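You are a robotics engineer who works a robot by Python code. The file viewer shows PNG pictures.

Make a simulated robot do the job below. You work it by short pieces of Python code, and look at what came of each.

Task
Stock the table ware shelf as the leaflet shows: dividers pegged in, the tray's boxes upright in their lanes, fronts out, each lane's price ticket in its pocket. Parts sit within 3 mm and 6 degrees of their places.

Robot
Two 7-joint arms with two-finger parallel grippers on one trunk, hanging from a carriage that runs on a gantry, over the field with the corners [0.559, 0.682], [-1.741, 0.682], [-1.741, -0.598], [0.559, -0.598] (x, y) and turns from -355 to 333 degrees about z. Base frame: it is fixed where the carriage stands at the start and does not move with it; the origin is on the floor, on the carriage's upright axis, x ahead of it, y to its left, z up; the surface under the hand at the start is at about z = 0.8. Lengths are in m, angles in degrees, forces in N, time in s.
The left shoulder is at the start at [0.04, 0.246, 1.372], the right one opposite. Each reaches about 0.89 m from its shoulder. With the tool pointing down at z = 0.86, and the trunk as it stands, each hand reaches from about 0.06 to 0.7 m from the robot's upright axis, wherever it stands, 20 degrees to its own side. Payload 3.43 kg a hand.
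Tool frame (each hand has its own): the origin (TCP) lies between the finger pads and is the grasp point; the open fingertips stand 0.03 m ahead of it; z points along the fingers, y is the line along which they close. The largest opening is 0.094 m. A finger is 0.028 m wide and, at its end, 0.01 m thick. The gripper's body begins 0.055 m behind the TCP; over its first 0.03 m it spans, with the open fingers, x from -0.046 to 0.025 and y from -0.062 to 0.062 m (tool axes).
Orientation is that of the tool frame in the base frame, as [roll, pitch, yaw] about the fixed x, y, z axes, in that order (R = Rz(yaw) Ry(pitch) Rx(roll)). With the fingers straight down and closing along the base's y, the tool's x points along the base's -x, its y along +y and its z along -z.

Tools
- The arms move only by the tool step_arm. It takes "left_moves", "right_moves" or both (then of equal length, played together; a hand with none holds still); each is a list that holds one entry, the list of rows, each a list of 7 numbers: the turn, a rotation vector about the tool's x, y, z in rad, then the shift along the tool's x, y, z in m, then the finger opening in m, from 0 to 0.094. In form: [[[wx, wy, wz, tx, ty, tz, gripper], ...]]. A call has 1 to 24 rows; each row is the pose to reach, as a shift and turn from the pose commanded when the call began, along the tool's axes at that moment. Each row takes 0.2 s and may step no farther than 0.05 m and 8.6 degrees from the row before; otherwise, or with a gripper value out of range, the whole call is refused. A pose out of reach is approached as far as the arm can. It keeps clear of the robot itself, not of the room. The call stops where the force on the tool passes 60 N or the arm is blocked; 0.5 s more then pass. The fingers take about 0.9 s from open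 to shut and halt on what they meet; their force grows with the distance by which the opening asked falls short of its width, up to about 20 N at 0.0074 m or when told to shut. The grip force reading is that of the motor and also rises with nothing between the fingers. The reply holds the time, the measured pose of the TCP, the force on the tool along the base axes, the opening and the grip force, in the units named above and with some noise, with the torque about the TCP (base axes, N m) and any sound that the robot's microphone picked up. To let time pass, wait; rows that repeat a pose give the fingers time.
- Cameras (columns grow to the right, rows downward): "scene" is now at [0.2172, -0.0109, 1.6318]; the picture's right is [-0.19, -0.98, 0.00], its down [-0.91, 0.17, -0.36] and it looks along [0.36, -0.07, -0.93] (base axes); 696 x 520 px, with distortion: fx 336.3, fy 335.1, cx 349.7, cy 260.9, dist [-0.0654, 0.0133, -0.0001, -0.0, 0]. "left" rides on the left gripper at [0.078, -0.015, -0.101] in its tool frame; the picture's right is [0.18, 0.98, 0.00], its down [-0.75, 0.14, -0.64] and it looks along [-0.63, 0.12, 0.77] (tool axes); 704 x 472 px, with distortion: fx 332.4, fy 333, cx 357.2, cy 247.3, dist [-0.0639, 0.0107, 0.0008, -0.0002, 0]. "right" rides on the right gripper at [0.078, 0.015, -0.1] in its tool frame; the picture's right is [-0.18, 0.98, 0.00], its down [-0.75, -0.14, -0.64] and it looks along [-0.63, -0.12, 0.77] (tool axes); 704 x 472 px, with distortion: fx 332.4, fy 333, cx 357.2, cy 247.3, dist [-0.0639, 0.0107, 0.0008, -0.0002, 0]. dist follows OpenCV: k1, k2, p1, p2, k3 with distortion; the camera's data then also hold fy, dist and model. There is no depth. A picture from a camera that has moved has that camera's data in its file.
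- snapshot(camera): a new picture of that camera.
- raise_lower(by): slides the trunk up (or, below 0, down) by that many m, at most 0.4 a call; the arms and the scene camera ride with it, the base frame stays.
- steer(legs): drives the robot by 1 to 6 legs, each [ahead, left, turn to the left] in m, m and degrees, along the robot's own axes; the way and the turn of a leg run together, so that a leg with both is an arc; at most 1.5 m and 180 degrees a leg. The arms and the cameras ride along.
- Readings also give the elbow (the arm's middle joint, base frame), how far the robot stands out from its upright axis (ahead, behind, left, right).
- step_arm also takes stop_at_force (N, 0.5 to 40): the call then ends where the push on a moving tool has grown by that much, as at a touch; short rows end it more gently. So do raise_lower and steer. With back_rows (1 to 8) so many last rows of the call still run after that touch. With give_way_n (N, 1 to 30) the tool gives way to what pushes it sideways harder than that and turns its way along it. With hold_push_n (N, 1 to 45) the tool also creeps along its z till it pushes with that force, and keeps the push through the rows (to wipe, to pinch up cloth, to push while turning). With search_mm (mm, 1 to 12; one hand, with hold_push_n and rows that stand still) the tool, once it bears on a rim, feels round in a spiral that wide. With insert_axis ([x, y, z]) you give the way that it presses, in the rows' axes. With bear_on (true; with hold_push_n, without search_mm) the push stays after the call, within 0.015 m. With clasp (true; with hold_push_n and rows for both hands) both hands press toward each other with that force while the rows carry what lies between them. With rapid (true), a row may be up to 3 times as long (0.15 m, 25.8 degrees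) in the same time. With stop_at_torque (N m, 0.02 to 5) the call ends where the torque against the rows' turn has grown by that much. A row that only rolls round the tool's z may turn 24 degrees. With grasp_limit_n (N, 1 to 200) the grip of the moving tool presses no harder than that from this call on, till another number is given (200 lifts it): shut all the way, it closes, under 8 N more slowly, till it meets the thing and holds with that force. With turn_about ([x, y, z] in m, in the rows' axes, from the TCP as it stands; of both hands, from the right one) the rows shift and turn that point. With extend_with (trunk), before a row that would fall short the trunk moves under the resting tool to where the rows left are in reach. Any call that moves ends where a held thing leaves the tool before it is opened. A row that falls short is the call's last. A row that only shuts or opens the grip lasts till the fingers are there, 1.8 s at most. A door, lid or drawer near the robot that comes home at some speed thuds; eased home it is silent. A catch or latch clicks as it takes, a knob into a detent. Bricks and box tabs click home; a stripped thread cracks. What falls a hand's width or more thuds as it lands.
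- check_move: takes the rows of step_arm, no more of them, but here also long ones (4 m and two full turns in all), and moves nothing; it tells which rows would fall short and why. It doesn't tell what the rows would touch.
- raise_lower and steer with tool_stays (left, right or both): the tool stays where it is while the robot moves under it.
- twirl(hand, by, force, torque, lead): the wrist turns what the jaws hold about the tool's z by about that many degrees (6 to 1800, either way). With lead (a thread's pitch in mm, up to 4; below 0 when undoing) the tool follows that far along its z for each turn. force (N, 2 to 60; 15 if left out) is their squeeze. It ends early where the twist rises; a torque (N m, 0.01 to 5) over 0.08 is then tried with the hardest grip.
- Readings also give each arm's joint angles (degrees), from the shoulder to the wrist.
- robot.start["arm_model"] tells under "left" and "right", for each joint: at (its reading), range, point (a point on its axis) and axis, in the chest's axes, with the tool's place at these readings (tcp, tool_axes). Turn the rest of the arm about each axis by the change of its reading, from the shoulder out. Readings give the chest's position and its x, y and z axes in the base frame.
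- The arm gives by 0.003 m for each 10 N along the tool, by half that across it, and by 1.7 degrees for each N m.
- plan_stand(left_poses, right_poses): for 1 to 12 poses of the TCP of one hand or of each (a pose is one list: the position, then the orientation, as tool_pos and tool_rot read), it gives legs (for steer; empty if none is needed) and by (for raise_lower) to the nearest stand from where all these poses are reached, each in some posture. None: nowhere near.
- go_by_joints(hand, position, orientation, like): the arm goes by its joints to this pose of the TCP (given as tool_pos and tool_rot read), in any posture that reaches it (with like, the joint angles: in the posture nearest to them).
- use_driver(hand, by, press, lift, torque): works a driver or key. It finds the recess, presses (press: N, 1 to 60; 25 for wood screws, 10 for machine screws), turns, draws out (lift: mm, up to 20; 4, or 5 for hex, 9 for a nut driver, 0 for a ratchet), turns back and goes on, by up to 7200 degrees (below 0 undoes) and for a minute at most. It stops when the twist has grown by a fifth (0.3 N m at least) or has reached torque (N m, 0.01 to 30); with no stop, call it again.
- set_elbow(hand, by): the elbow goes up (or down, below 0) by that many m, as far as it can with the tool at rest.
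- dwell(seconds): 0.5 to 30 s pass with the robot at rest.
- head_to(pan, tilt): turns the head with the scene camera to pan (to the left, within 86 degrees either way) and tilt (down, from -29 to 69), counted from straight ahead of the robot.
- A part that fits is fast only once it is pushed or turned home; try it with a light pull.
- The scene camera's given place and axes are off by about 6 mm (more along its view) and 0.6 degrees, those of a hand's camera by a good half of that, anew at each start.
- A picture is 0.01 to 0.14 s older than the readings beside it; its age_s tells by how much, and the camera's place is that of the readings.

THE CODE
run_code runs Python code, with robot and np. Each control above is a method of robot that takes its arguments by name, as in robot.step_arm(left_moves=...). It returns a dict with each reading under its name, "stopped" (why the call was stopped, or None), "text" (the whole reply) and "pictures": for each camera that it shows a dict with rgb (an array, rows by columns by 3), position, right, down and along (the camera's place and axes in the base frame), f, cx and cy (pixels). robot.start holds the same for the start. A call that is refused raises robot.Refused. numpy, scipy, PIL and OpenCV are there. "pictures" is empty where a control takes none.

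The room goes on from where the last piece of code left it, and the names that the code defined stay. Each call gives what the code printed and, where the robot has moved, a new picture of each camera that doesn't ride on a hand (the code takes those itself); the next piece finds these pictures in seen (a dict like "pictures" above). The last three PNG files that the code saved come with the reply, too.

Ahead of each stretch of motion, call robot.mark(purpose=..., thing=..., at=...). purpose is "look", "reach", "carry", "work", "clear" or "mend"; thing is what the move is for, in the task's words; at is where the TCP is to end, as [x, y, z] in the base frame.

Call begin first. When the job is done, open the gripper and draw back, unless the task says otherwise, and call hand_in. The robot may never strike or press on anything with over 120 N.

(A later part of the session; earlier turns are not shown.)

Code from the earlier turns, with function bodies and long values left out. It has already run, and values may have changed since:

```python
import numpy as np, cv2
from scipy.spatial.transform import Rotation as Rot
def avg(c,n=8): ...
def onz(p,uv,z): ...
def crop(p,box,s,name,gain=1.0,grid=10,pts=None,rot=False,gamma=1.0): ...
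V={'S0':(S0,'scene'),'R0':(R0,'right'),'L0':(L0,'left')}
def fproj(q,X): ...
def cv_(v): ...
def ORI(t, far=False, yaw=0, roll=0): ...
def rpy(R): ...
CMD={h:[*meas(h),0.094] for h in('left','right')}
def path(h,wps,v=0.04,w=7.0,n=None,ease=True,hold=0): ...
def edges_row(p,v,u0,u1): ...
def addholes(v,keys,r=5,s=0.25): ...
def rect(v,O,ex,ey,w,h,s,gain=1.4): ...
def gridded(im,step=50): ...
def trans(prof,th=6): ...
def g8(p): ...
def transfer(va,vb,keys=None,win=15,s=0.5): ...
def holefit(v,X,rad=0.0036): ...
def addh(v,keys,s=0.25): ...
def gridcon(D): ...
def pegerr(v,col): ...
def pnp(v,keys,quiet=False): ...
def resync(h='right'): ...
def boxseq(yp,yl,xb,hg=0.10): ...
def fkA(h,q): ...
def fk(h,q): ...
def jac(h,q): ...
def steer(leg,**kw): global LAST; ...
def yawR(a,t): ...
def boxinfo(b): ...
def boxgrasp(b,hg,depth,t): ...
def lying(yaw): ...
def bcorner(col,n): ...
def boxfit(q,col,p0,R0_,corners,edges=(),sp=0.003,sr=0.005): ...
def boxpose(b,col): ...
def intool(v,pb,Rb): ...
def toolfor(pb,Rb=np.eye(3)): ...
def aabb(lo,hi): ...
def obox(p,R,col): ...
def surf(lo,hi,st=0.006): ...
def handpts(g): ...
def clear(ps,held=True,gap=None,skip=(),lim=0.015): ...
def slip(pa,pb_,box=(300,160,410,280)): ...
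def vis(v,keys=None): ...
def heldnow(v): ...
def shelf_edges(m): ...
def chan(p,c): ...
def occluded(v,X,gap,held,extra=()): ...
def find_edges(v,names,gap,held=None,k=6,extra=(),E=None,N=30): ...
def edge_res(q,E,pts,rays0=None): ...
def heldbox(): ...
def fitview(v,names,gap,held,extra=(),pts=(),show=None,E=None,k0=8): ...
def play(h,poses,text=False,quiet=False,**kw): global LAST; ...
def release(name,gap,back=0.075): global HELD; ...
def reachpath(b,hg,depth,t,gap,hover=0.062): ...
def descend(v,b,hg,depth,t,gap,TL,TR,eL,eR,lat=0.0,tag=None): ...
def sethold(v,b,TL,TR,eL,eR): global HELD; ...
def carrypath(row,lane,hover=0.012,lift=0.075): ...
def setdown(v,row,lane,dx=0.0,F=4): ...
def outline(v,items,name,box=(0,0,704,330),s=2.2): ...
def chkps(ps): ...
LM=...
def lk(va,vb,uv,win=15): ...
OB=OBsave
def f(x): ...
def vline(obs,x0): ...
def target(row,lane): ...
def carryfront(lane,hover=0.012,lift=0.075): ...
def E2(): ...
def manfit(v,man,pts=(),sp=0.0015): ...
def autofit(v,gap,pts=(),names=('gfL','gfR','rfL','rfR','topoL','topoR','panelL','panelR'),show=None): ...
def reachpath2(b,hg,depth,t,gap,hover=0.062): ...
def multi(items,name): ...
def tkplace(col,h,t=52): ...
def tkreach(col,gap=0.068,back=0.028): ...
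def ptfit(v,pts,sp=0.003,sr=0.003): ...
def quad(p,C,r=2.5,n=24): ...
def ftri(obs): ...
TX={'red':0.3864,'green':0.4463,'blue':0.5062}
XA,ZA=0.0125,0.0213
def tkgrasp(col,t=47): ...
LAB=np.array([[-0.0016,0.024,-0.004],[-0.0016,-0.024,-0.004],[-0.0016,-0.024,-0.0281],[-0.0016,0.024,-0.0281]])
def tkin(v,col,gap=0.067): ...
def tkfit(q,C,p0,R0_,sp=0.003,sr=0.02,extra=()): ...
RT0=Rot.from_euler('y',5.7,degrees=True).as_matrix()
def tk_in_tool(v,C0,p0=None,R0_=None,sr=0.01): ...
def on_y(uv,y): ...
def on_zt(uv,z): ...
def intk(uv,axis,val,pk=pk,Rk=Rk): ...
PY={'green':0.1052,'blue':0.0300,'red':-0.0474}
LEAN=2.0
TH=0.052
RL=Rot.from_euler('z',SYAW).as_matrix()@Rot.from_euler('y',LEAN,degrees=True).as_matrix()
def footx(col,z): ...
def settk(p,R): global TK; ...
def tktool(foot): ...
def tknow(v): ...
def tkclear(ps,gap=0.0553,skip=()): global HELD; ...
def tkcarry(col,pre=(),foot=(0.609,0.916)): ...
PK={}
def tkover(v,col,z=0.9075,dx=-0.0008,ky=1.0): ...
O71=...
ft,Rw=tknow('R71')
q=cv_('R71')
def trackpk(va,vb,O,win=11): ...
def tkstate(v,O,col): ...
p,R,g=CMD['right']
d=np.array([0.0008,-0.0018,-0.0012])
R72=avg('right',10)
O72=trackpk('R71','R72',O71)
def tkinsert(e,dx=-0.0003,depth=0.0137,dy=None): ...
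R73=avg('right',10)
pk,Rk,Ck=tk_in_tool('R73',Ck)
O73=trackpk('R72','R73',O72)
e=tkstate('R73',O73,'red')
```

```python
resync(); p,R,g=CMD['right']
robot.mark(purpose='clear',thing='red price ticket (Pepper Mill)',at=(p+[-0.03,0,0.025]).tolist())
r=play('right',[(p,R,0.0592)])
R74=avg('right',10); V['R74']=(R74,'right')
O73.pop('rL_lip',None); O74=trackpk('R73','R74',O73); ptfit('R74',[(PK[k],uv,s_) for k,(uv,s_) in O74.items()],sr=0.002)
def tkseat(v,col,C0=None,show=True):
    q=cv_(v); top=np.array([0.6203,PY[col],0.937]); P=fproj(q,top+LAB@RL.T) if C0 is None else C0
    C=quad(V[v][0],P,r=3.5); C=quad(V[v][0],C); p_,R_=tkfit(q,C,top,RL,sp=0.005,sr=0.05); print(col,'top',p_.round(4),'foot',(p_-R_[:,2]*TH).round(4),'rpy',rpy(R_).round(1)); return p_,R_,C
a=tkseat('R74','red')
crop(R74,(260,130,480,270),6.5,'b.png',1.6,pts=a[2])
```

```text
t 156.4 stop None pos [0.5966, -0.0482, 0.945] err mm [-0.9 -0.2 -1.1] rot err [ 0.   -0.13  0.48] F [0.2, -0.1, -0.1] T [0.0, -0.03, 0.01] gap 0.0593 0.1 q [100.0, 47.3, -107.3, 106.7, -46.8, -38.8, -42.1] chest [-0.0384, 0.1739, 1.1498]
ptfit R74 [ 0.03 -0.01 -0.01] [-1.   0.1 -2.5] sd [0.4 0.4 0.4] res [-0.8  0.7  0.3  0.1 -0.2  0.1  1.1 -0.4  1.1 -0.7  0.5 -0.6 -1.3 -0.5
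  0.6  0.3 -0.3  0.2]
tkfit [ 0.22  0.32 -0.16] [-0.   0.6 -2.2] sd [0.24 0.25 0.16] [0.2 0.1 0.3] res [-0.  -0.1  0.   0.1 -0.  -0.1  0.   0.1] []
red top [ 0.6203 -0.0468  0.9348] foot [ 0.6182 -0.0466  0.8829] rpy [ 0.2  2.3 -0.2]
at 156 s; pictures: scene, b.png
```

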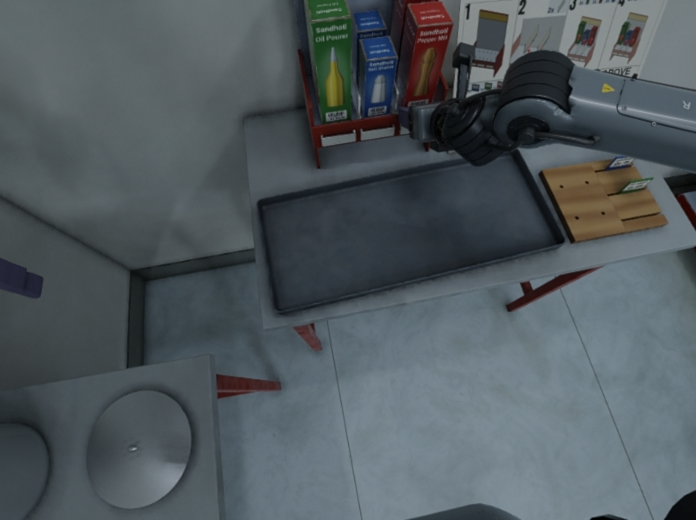

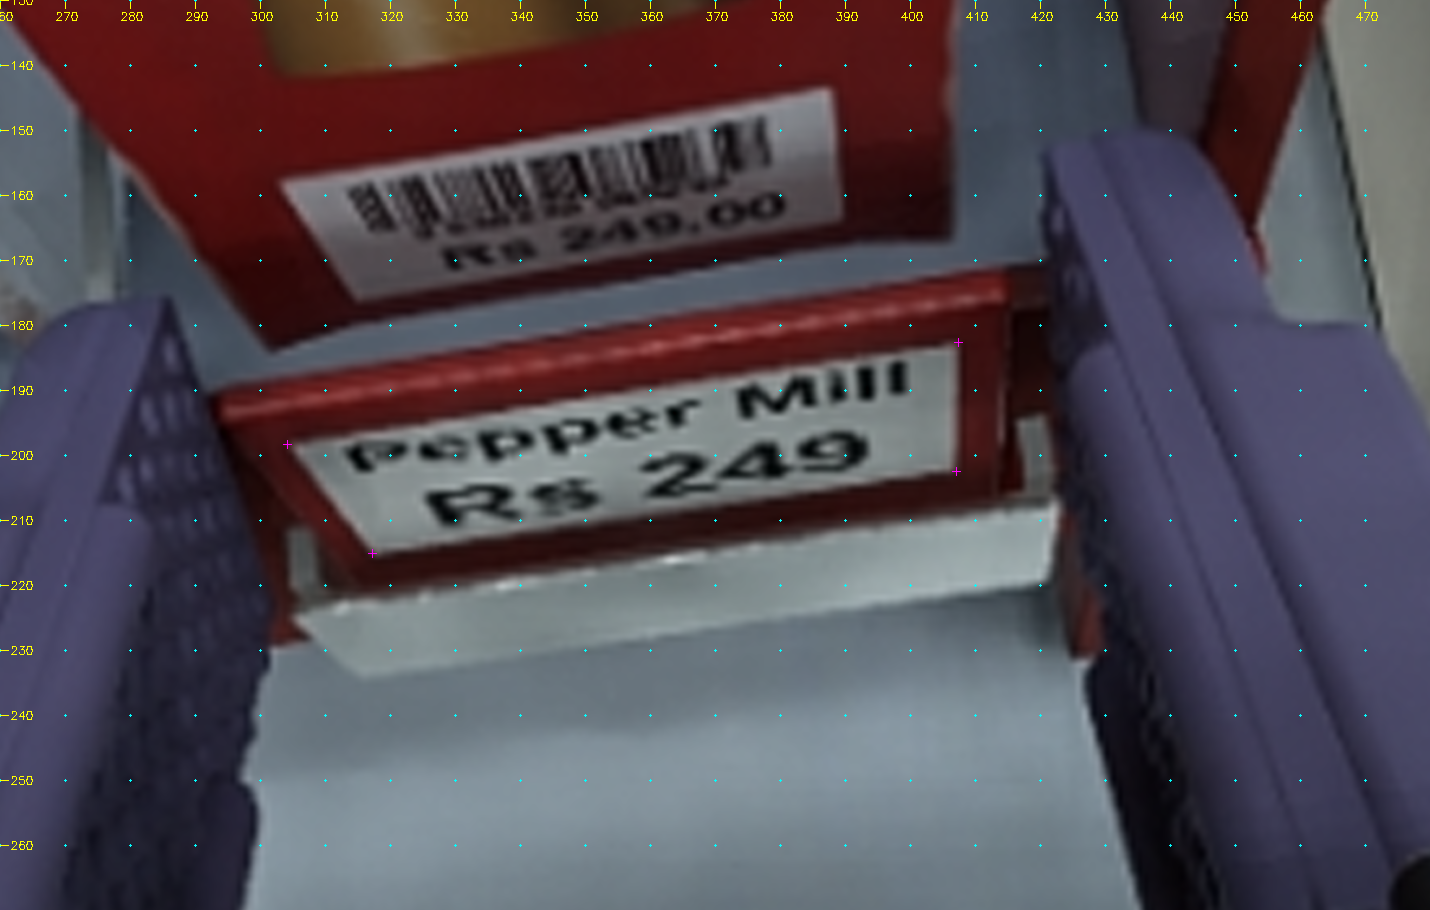

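```python
def tkaway(col):
    resync(); p,R,g=CMD['right']
    return play('right',[(p+[-0.001,0,0.005],R,g),(p+[-0.005,0,0.014],R,g),(p+[-0.016,0,0.021],R,g),(p+[-0.03,0,0.025],R,0.067)])
r=tkaway('red')
R75=avg('right',10); V['R75']=(R75,'right')
O75=trackpk('R74','R75',O74); print(list(O75)); ptfit('R75',[(PK[k],uv,s_) for k,(uv,s_) in O75.items()],sr=0.002)
q=cv_('R75'); SEAT={'red':tkseat('R75','red',fproj(q,a[0]+LAB@a[1].T))}
crop(R75,(60,80,500,280),3.4,'b.png',1.6,pts=list(SEAT['red'][2])+[u for u,_ in O75.values()],grid=20)
OB['tk_red']=(np.array([0.6195,PY['red'],0.909]),np.eye(3),np.array([0.0025,0.028,0.026]))
resync(); ps,g,Rg=tkreach('green'); print(len(ps),np.array([p_[0] for p_ in ps]).round(3).tolist()); clear(ps,held=False,lim=0.03); chkps(ps)
```

```text
t 157.7 stop None pos [0.5669, -0.0469, 0.9721] err mm [0.3 1.3 2.1] rot err [ 0.06 -0.33  0.46] F [0.5, 0.6, 0.0] T [0.02, 0.0, 0.01] gap 0.0674 0.2 q [102.6, 49.9, -105.0, 113.6, -54.0, -39.6, -36.3] chest [-0.0383, 0.1736, 1.1498]
['gL_c', 'gR_c', 'bL_c', 'gL_bot', 'gR_bot', 'bL_bot', 'rL_bot', 'wallRo', 'wallRi']
ptfit R75 [ 0.01 -0.03  0.09] [-0.4 -1.3 -1.3] sd [0.5 0.5 0.5] res [-0.1 -1.8  0.6  1.   0.1 -0.4 -0.2  0.7  0.4  0.1 -1.  -0.  -2.5  0.1
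  0.4  0.2  0.3  0.1]
tkfit [-0.1   0.58 -0.48] [ 0.4  1.2 -2.8] sd [0.29 0.32 0.21] [0.3 0.1 0.4] res [-0.1  0.   0.1 -0.  -0.1  0.   0.1 -0. ] []
red top [ 0.6207 -0.0462  0.9342] foot [ 0.6184 -0.0463  0.8823] rpy [-0.1  2.6 -0.6]
15 [[0.557, -0.064, 0.971], [0.536, -0.099, 0.969], [0.517, -0.135, 0.966], [0.498, -0.17, 0.962], [0.481, -0.206, 0.957], [0.464, -0.242, 0.952], [0.447, -0.279, 0.947], [0.429, -0.319, 0.942], [0.411, -0.36, 0.935], [0.395, -0.399, 0.928], [0.384, -0.434, 0.917], [0.38, -0.462, 0.905], [0.393, -0.476, 0.886], [0.402, -0.482, 0.876], [0.402, -0.482, 0.876]]
clearances: {'fing-t_green': (np.float64(19.8), 14), 'fing-sideR': (np.float64(28.2), 1)}
every row is in reach
at 158 s; pictures: scene, b.png
```

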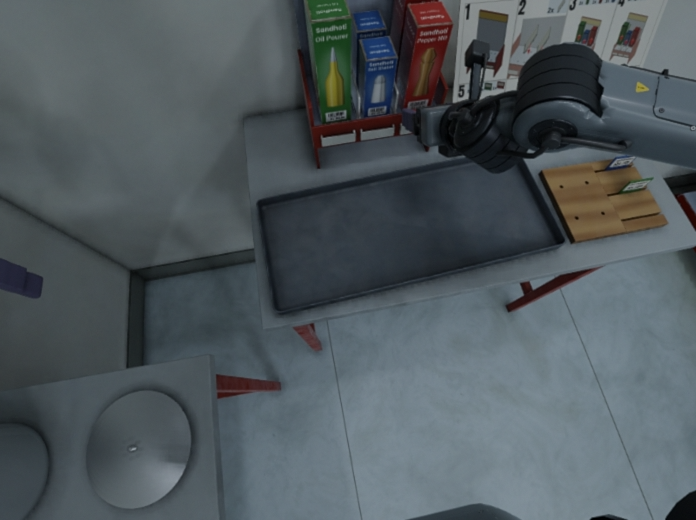

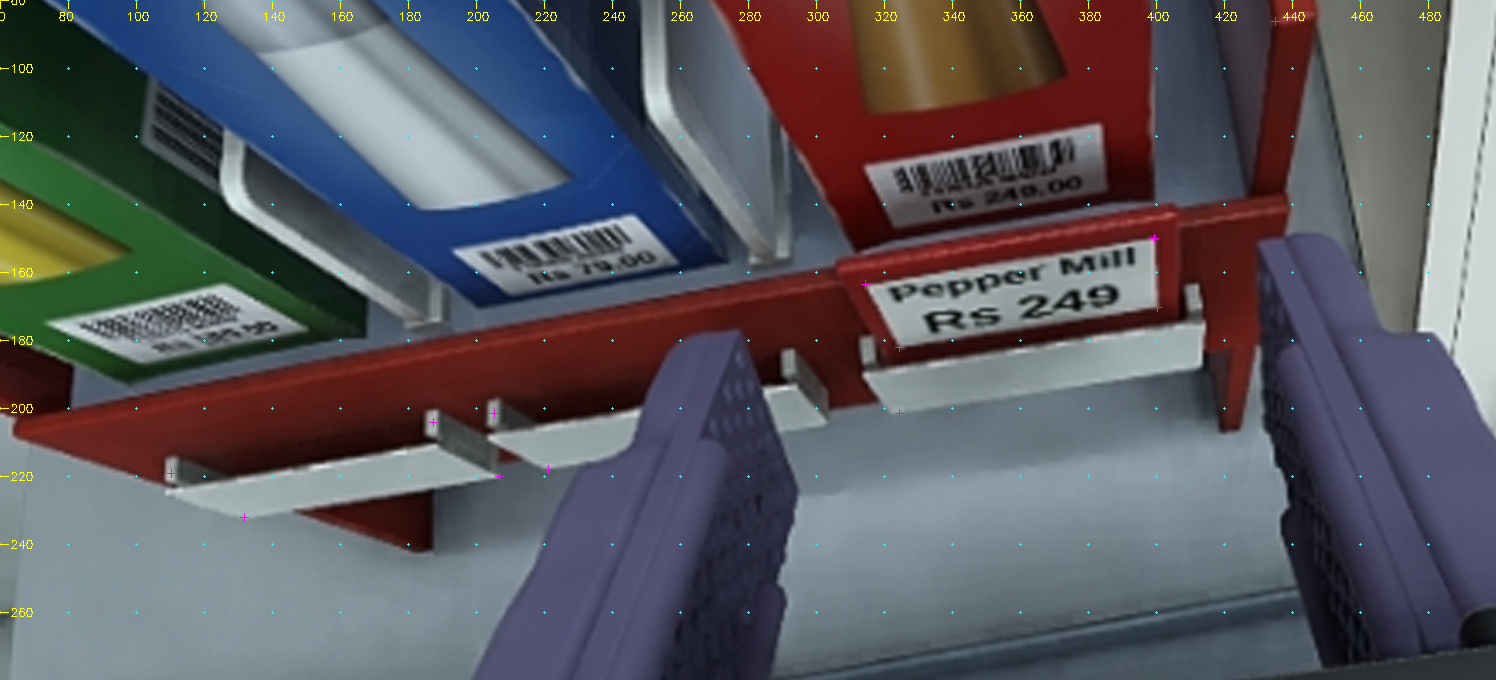

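```python
def tkreach(col,gap=0.067,back=0.022):
    g,Rg=tkgrasp(col); p,R,g0=CMD['right']; hv=g-Rg[:,2]*back+[-0.002,0.002,0.001]
    rv=Rot.from_matrix(R.T@Rg).as_rotvec(); Rs=lambda s:R@Rot.from_rotvec(rv*s).as_matrix()
    pre=hv-Rg[:,2]*0.045+[0,0.03,0.004]
    mid=(p+pre)/2+[-0.015,0,0.008]
    ps=path('right',[(mid,Rs(0.6),gap),(pre,Rg,gap),(hv-Rg[:,2]*0.018,Rg,gap),(hv,Rg,gap)],v=0.042,w=7,hold=1)
    return ps,g,Rg
ps,g,Rg=tkreach('green'); print(len(ps),np.array([p_[0] for p_ in ps])[-6:].round(3).tolist()); clear(ps,held=False,lim=0.03)
def tkhover(v,col):
    top=np.array([TX[col],-0.4815,0.852]); P=fproj(cv_(v),top+LAB@RT0.T); p_=V[v][0]
    # find the white label near its expected place
    m=((p_['rgb'].min(2)>0.6*p_['rgb'].max(2))&(p_['rgb'].min(2)>45)).astype(np.uint8); m=cv2.morphologyEx(m,cv2.MORPH_CLOSE,np.ones((1,1),np.uint8))
    best=None; gm=p_['rgb'].min(2)
    for du in range(-12,13):
        for dv in range(-12,13):
            Q=P+[du,dv]; c=Q.mean(0); sc=0
            for i in range(4):
                a_,b_=Q[i],Q[(i+1)%4]; t=(b_-a_)/np.linalg.norm(b_-a_); nr=np.array([-t[1],t[0]]); nr*=np.sign(nr@((a_+b_)/2-c)); o=a_+np.outer(np.linspace(0.1,0.9,10),b_-a_)
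                I=np.round(o-nr*1.5).astype(int); Oo=np.round(o+nr*1.5).astype(int); sc+=(gm[I[:,1],I[:,0]]-gm[Oo[:,1],Oo[:,0]]).sum()
            if best is None or sc>best[0]: best=(sc,Q)
    C=quad(p_,quad(p_,best[1],r=3.5)); ptfit(v,[(X_,uv,0.25) for X_,uv in zip(top+LAB@RT0.T,C)],sr=0.002); return C
if chkps(ps):
    robot.mark(purpose='reach',thing='green price ticket (Oil Pourer)',at=g.tolist())
    r=play('right',ps)
    R76=avg('right',10); V['R76']=(R76,'right')
    Ck=tkhover('R76','green'); pk,Rk,Ck=tk_in_tool('R76',Ck,p0=np.array([XA,0,ZA+0.022]),R0_=ORI(47,1).T@RT0)
    crop(R76,(230,40,500,310),4,'a.png',1.4,pts=Ck)
```

```text
16 [[0.379, -0.404, 0.922], [0.372, -0.437, 0.913], [0.379, -0.47, 0.898], [0.395, -0.48, 0.881], [0.404, -0.48, 0.873], [0.404, -0.48, 0.873]]
clearances: {'fing-t_green': (np.float64(15.5), 15), 'fing-board': (np.float64(27.2), 15), 'fing-sideR': (np.float64(28.2), 1)}
every row is in reach
t 161.1 stop None pos [0.4072, -0.4807, 0.8712] err mm [ 3.1 -1.2 -2.2] rot err [-0.13 -0.5   0.45] F [0.6, -0.5, 0.3] T [-0.01, 0.0, 0.0] gap 0.0674 0.0 q [103.0, 105.0, -117.4, 95.2, -28.9, 4.2, -100.4] chest [-0.0389, 0.174, 1.1548]
ptfit R76 [-0.03  0.    0.04] [ 0.4 -1.1 -2.8] sd [0.4 0.3 0.5] res [ 0.3 -1.  -0.4  0.1  0.3  0.4 -0.1  0.4]
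tkfit [-0.17 -0.13  0.39] [ 1.1  0.7 -1.1] sd [0.25 0.25 0.14] [0.2 0.1 0.3] res [ 0.  -0.  -0.   0.1  0.  -0.1 -0.   0.1] []
top in tool [13.6  0.7 42.2] hang angle 52.8 y axis [ 0.007 -1.     0.003]
at 161 s; pictures: scene, a.png
```

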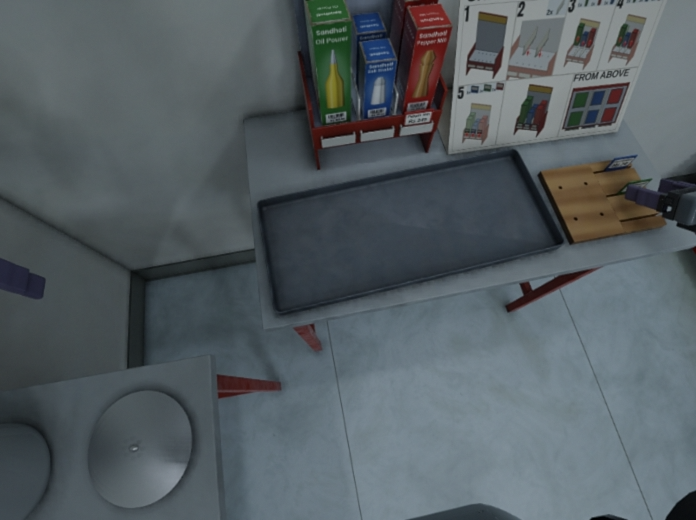

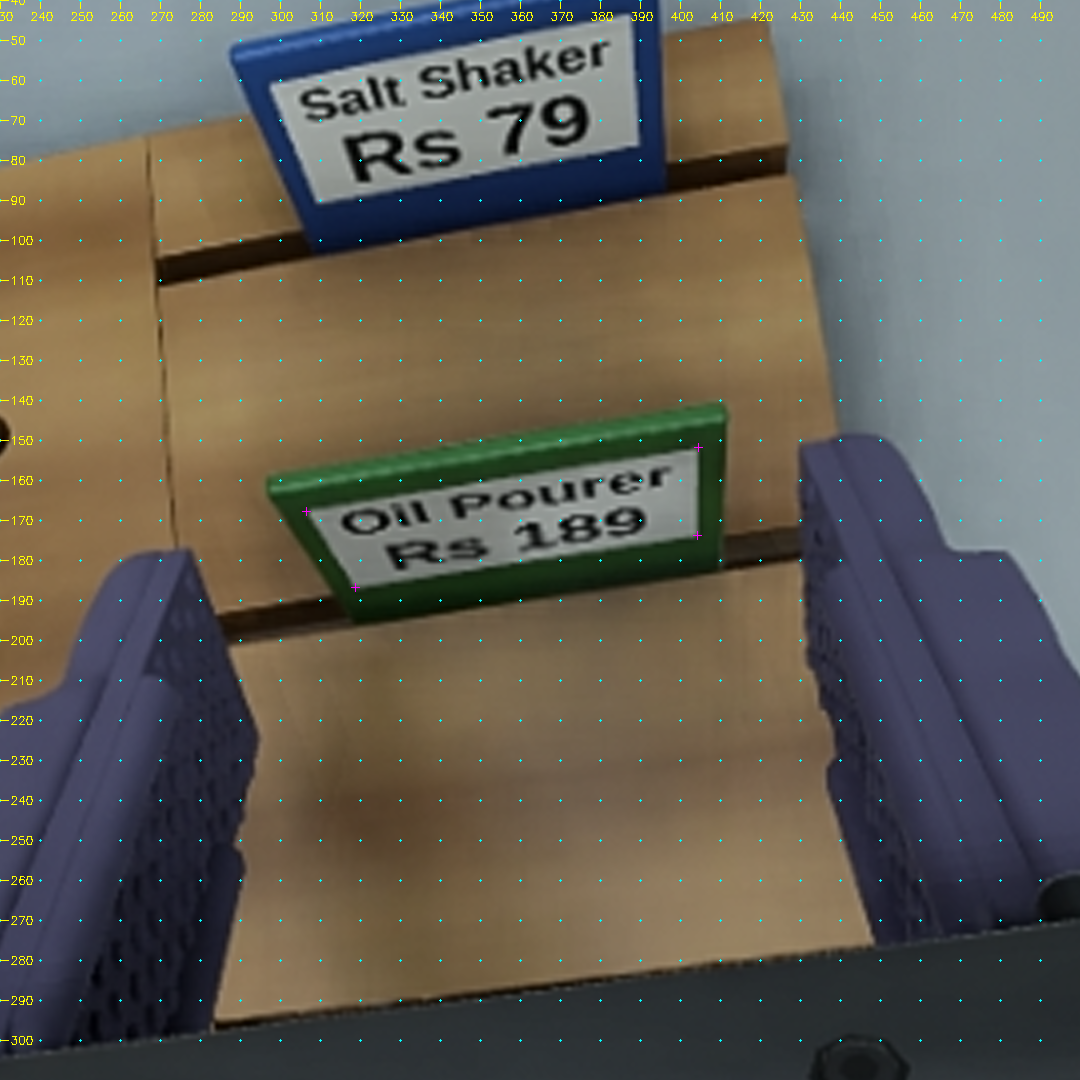

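```python
def tkgrab(col,n,pk):
    resync(); p,R,g=CMD['right']; d=R@(pk-[0.0119,0,0.0210])
    play('right',[(p+d*s,R,g) for s in(0.35,0.75,1,1)])
    v='R%d'%n; V[v]=(avg('right',6),'right'); C=tkhover(v,col); pk,Rk,C=tk_in_tool(v,C)
    if not(0.0185<pk[2]<0.0230 and 0.009<pk[0]<0.0145 and abs(pk[1])<0.003): return False,pk,Rk,C
    play('right',[(p+d,R,0.04)],grasp_limit_n=12)
    v2='R%d'%(n+1); V[v2]=(avg('right',8),'right'); pk,Rk,C=tk_in_tool(v2,lk(v,v2,C,9)); return True,pk,Rk,C
ok,pk,Rk,Ck=tkgrab('green',77,pk); print(ok)
crop(V['R78' if ok else 'R77'][0],(230,110,500,310),5,'a.png',1.4,pts=Ck)
```

```text
t 162.1 stop None pos [0.4238, -0.481, 0.8598] err mm [-0.1  0.4  1.8] rot err [-0.  -0.   0.5] F [1.3, -0.8, -1.0] T [-0.02, 0.01, 0.02] gap 0.0674 0.0 q [101.4, 101.1, -118.1, 92.4, -26.9, 4.6, -98.4] chest [-0.0384, 0.1754, 1.1486]
ptfit R77 [-0.03 -0.   -0.01] [-0.  -0.7 -0.8] sd [0.3 0.3 0.4] res [-0.2 -0.1  0.4 -0.6 -0.8  0.5  0.6  0.2]
tkfit [-0.4   0.26  0.26] [-2.3 -0.2  0.2] sd [0.22 0.23 0.14] [0.2 0.1 0.3] res [-0.1  0.   0.1 -0.1 -0.2  0.1  0.1 -0. ] []
top in tool [10.2 -0.2 21.5] hang angle 52.4 y axis [ 0.005 -1.     0.007]
t 163.2 stop None pos [0.4235, -0.4811, 0.8597] err mm [-0.4  0.3  1.7] rot err [-0.  -0.   0.5] F [-0.1, 0.2, -0.1] T [-0.03, 0.01, -0.02] gap 0.0555 11.6 q [101.4, 101.1, -118.1, 92.4, -26.9, 4.6, -98.3] chest [-0.0386, 0.1754, 1.1486]
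tkfit [-0.37 -0.07  0.2 ] [-2.   0.1  0.3] sd [0.22 0.23 0.14] [0.2 0.1 0.3] res [-0.   0.1  0.1 -0.1 -0.1  0.   0.  -0. ] []
top in tool [10.5  0.1 21.6] hang angle 52.8 y axis [ 0.004 -1.     0.006]
True
at 163 s; pictures: scene, a.png
```

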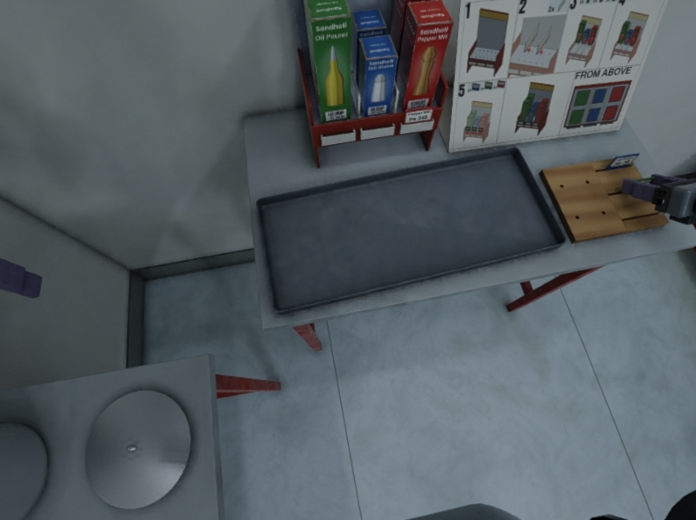

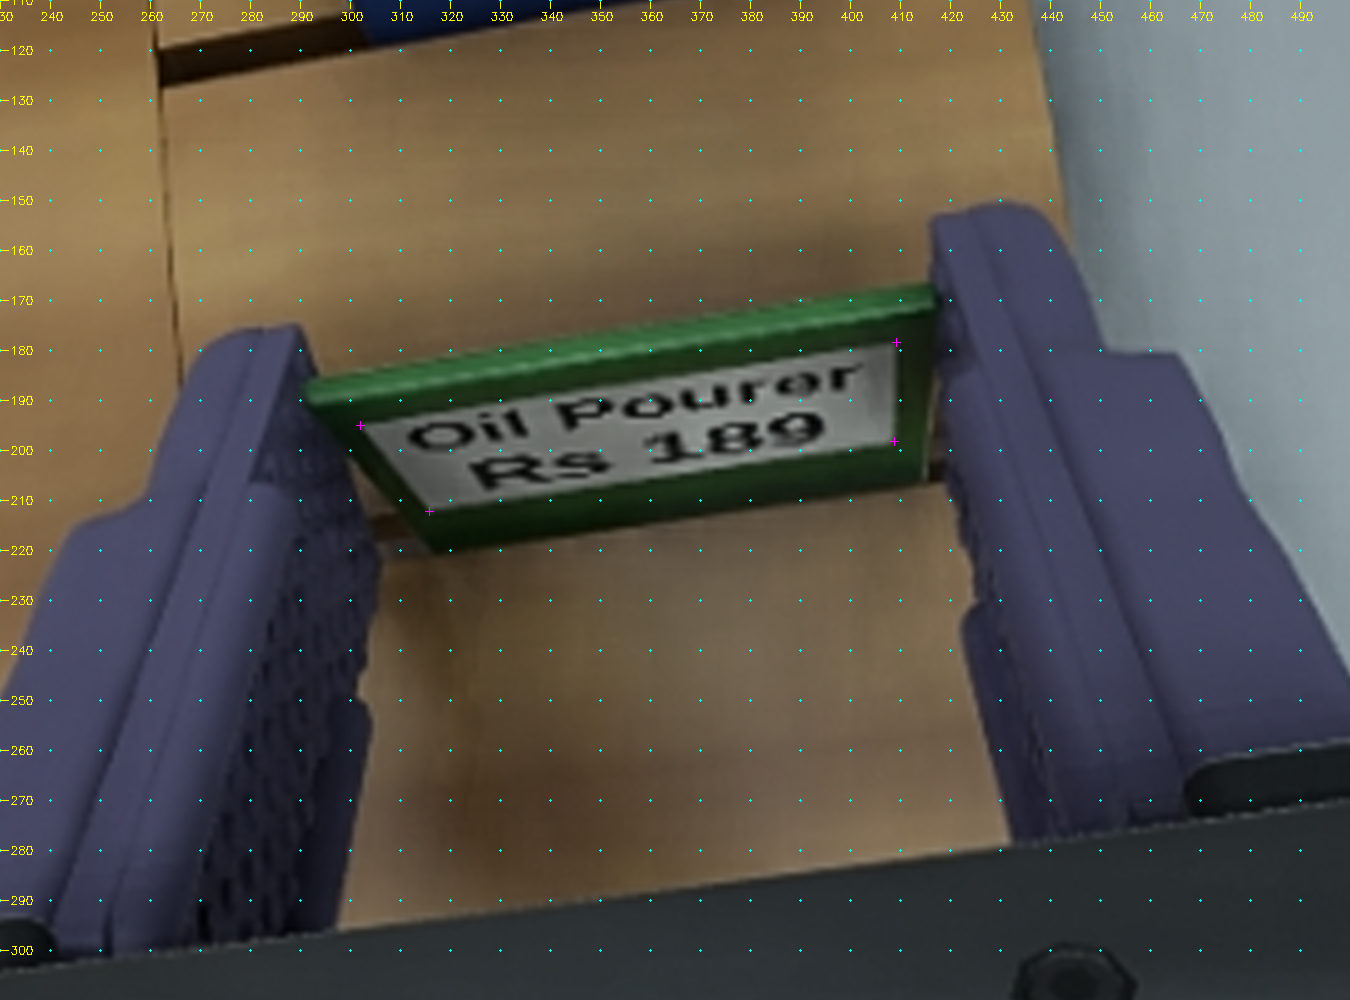

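```python
def tkcarry(col,foot=(0.609,0.915)):
    hv,Rp=tktool([foot[0]+0.002,PY[col]+0.001,foot[1]-0.001]); p,R,g=CMD['right']; up=RT0[:,2]; p1=p+up*0.028
    rv=Rot.from_matrix(R.T@Rp).as_rotvec(); Rs=lambda s:R@Rot.from_rotvec(rv*s).as_matrix()
    lift=[(p+up*s,R,g) for s in(0.004,0.013,0.028)]
    sv=CMD['right']; CMD['right']=list(lift[-1])
    ps=path('right',[(p1+[0.004,0.03,0.04],Rs(0.1),g),((p1[0]*0.45+0.55*0.55,(p1[1]+hv[1])/2,0.975),Rs(0.6),g),(hv+[-0.04,-0.035,0.016],Rp,g),(hv+[-0.016,0,0.011],Rp,g),(hv,Rp,g)],v=0.042,hold=1)
    CMD['right']=sv; return lift+ps,tktool([footx(col,0.89),PY[col],0.89])[0]
settk(pk,Rk); OB.pop('t_green'); resync(); ps,pl=tkcarry('green'); print(len(ps),np.array([p_[0] for p_ in ps]).round(3).tolist()); tkclear(ps)
if chkps(ps):
    robot.mark(purpose='carry',thing='green price ticket (Oil Pourer)',at=pl.tolist())
    r=play('right',ps)
    R79=avg('right',10); V['R79']=(R79,'right')
    pk,Rk,Ck=tk_in_tool('R79',Ck)
    crop(R79,(0,0,704,472),2,'b.png',1.3,grid=0)
    PK['wallLo']=LM['wallL']; PK['wallLi']=LM['wallL']-[0,0.006,0]
    ks=[k for k in PK if k[-2:]=='_c' or 'bot' in k or 'wall' in k]; P=fproj(cv_('R79'),np.array([PK[k] for k in ks])); print(dict(zip(ks,P.round(1).tolist())))
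    crop(R79,(220,100,700,260),3.2,'a.png',1.4,pts=P,grid=20)
```

```text
22 [[0.424, -0.481, 0.864], [0.425, -0.481, 0.873], [0.426, -0.481, 0.888], [0.428, -0.47, 0.906], [0.431, -0.445, 0.931], [0.438, -0.413, 0.942], [0.446, -0.377, 0.951], [0.456, -0.339, 0.959], [0.466, -0.298, 0.964], [0.477, -0.257, 0.969], [0.488, -0.216, 0.973], [0.497, -0.177, 0.976], [0.504, -0.138, 0.979], [0.511, -0.098, 0.981], [0.517, -0.058, 0.984], [0.525, -0.019, 0.985], [0.533, 0.02, 0.987], [0.544, 0.056, 0.987], [0.56, 0.095, 0.986], [0.579, 0.106, 0.98], [0.589, 0.106, 0.972], [0.589, 0.106, 0.972]]
clearances: {'held-board': (np.float64(-6.3), 2), 'held-table': (np.float64(-1.3), 1), 'fing-sideL': (np.float64(2.1), 21), 'held-rail': (np.float64(8.2), 21), 'fing-d1': (np.float64(9.0), 21), 'held-pockets': (np.float64(9.1), 21), 'held-floor': (np.float64(9.5), 21), 'fing-green_front': (np.float64(10.4), 21), 'held-sideL': (np.float64(14.1), 21), 'fing-board': (np.float64(15.5), 1), 'held-green_front': (np.float64(17.6), 21), 'fing-blue_front': (np.float64(18.0), 21), 'held-d1': (np.float64(20.0), 21)}
every row is in reach
t 167.9 stop None pos [0.5859, 0.1076, 0.972] err mm [-3.5  1.3  0.5] rot err [ 0.   -0.33  0.18] F [0.9, 0.1, -0.4] T [-0.02, 0.0, 0.0] gap 0.0553 11.6 q [102.9, 21.6, -104.7, 99.3, -65.1, -39.3, -16.8] chest [-0.0398, 0.1744, 1.1528]
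tkfit [-0.48 -0.08  0.25] [-2.1  0.1  0.3] sd [0.22 0.23 0.14] [0.2 0.1 0.3] res [ 0.   0.1  0.1 -0.1 -0.1  0.1  0.  -0.1] []
top in tool [10.4  0.1 21.6] hang angle 52.8 y axis [ 0.004 -1.     0.008]
{'rL_bot': [557.4, 194.8], 'rR_bot': [656.5, 181.2], 'bL_bot': [439.1, 211.4], 'bR_bot': [537.4, 197.6], 'gL_bot': [329.0, 227.3], 'gR_bot': [422.9, 213.7], 'rL_c': [573.3, 174.2], 'rR_c': [677.6, 159.9], 'bL_c': [443.4, 192.8], 'bR_c': [547.1, 177.9], 'gL_c': [322.7, 210.8], 'gR_c': [421.5, 196.0], 'wallRo': [839.0, 68.0], 'wallRi': [822.2, 70.8], 'wallLo': [253.5, 160.3], 'wallLi': [266.0, 158.0]}
at 168 s; pictures: scene, b.png, a.png
```

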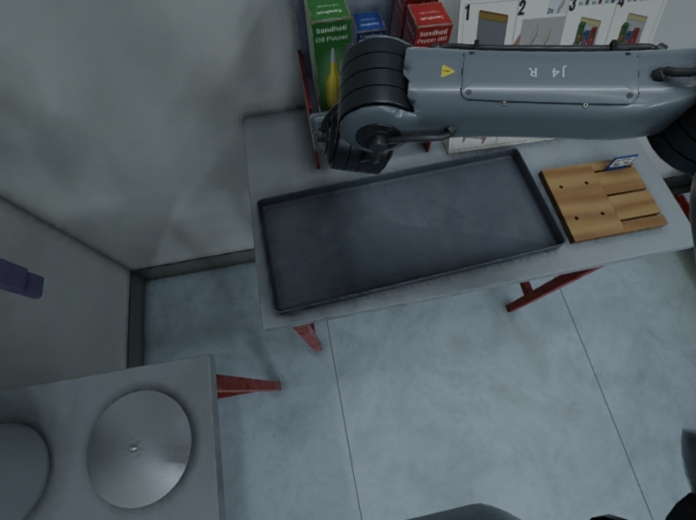

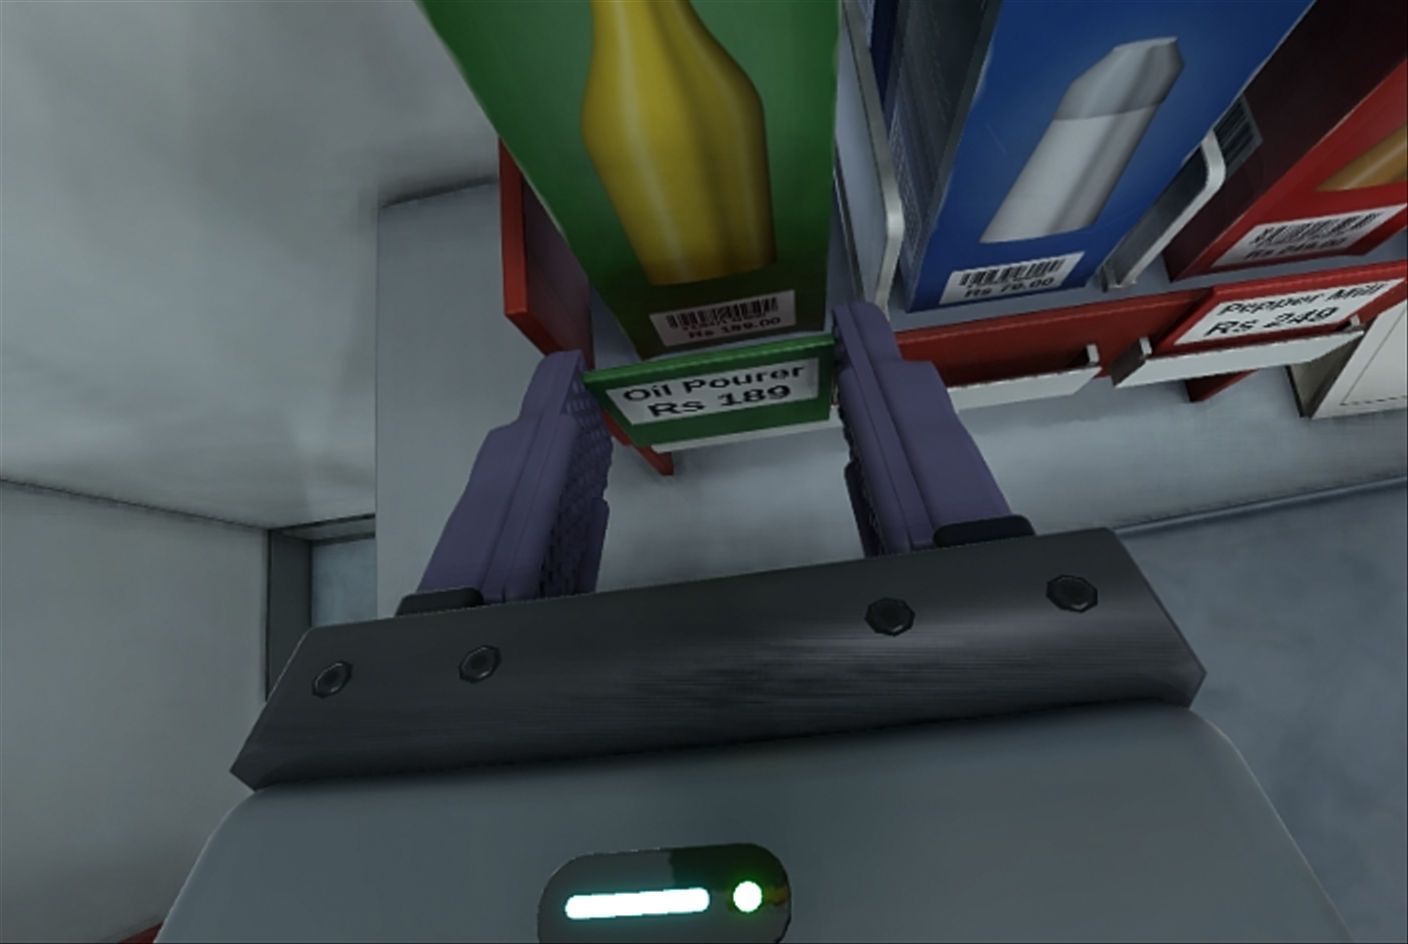

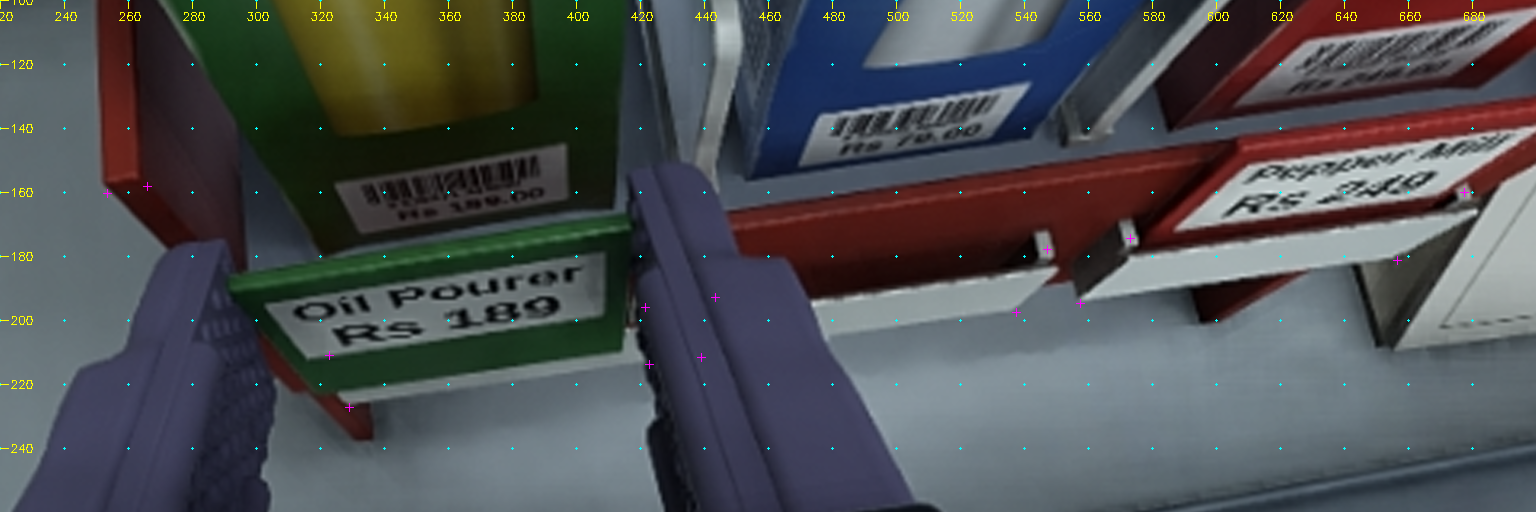

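```python
multi([(R79,(525,150,695,205),9,1.4),(R79,(240,145,400,240),9,1.6)],'a.png')
```

```text
at 168 s; pictures: a.png
```

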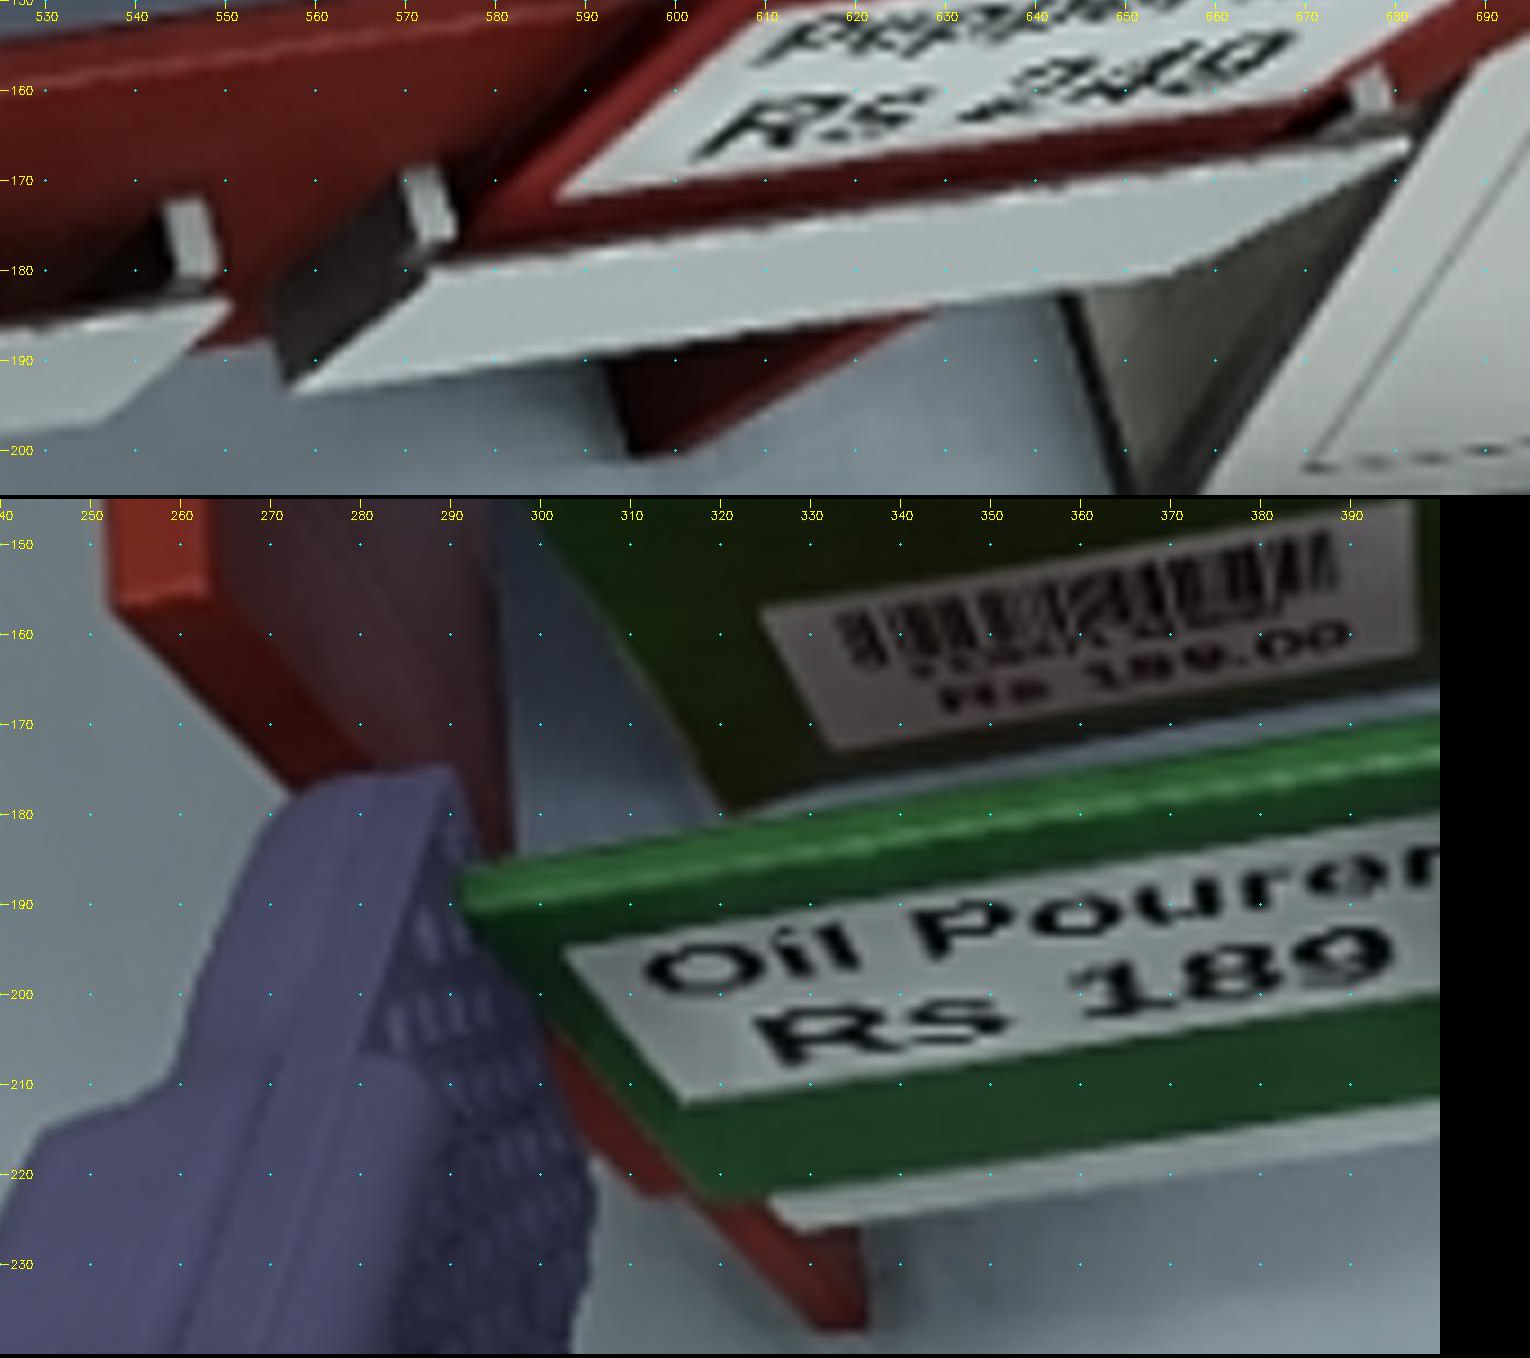

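```python
O79={'bR_c':((546.2,176.6),0.4),'rL_c':((572.7,172.8),0.4),'rR_c':((677,159.7),0.7),'bR_bot':((536.3,197.2),0.8),'rL_bot':((556.7,193.8),0.8),'rR_bot':((655.5,180.3),1.0),'gL_bot':((328.7,226.6),0.6),'wallLo':((251.7,157.3),1.2),'wallLi':((263.7,155.3),1.2)}
e=tkstate('R79',O79,'green')
r=tkover('R79','green',z=0.908,dx=-0.0012,ky=0.8)
R80=avg('right',10); V['R80']=(R80,'right')
pk,Rk,Ck=tk_in_tool('R80',Ck)
O80=trackpk('R79','R80',O79); print(list(O80)); e=tkstate('R80',O80,'green')
multi([(R80,(535,160,704,215),9,1.4),(R80,(290,180,450,250),9,1.6)],'a.png')
```

```text
ptfit R79 [ 0.03  0.02 -0.05] [-0.8 -0.5 -0.6] sd [0.5 0.5 0.5] res [ 0.3  0.2 -0.4  0.6 -0.  -1.4  0.5 -0.8  0.  -0.1  0.4 -0.1 -1.3 -0.8
  0.1  0.8  0.6  0.6]
foot [0.6075 0.1079 0.9147] err [-12.1   2.7  10.7] [0.04 1.57 0.28]
move [10.7 -2.2 -6.7]
t 169.2 stop None pos [0.596, 0.1041, 0.966] err mm [-0.6 -1.3  0.7] rot err [ 0.06 -0.23  0.36] F [0.4, 0.5, 0.2] T [-0.03, -0.04, -0.01] gap 0.0553 10.6 q [102.1, 21.8, -105.4, 97.4, -62.5, -39.2, -19.5] chest [-0.0399, 0.1743, 1.1528]
tkfit [-0.37 -0.04  0.29] [-2.1  0.1  0.4] sd [0.22 0.23 0.14] [0.2 0.1 0.3] res [ 0.   0.1  0.  -0.1 -0.   0.1 -0.  -0.1] []
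top in tool [10.4  0.1 21.7] hang angle 52.7 y axis [ 0.005 -1.     0.006]
['bR_c', 'rL_c', 'rR_c', 'bR_bot', 'rL_bot', 'rR_bot', 'gL_bot', 'wallLo', 'wallLi']
ptfit R80 [-0.02  0.04 -0.25] [ 0.8 -1.5 -0.7] sd [0.4 0.5 0.5] res [ 0.4 -0.1 -0.7  0.4 -0.2 -1.3 -0.  -0.5 -0.4 -0.5  1.   0.2  6.5  4.7
 -0.6 -0.  -0.1 -0.2]
foot [0.6175 0.1041 0.9078] err [-1.9 -1.1  3.8] [0.01 1.65 0.48]
at 169 s; pictures: scene, a.png
```

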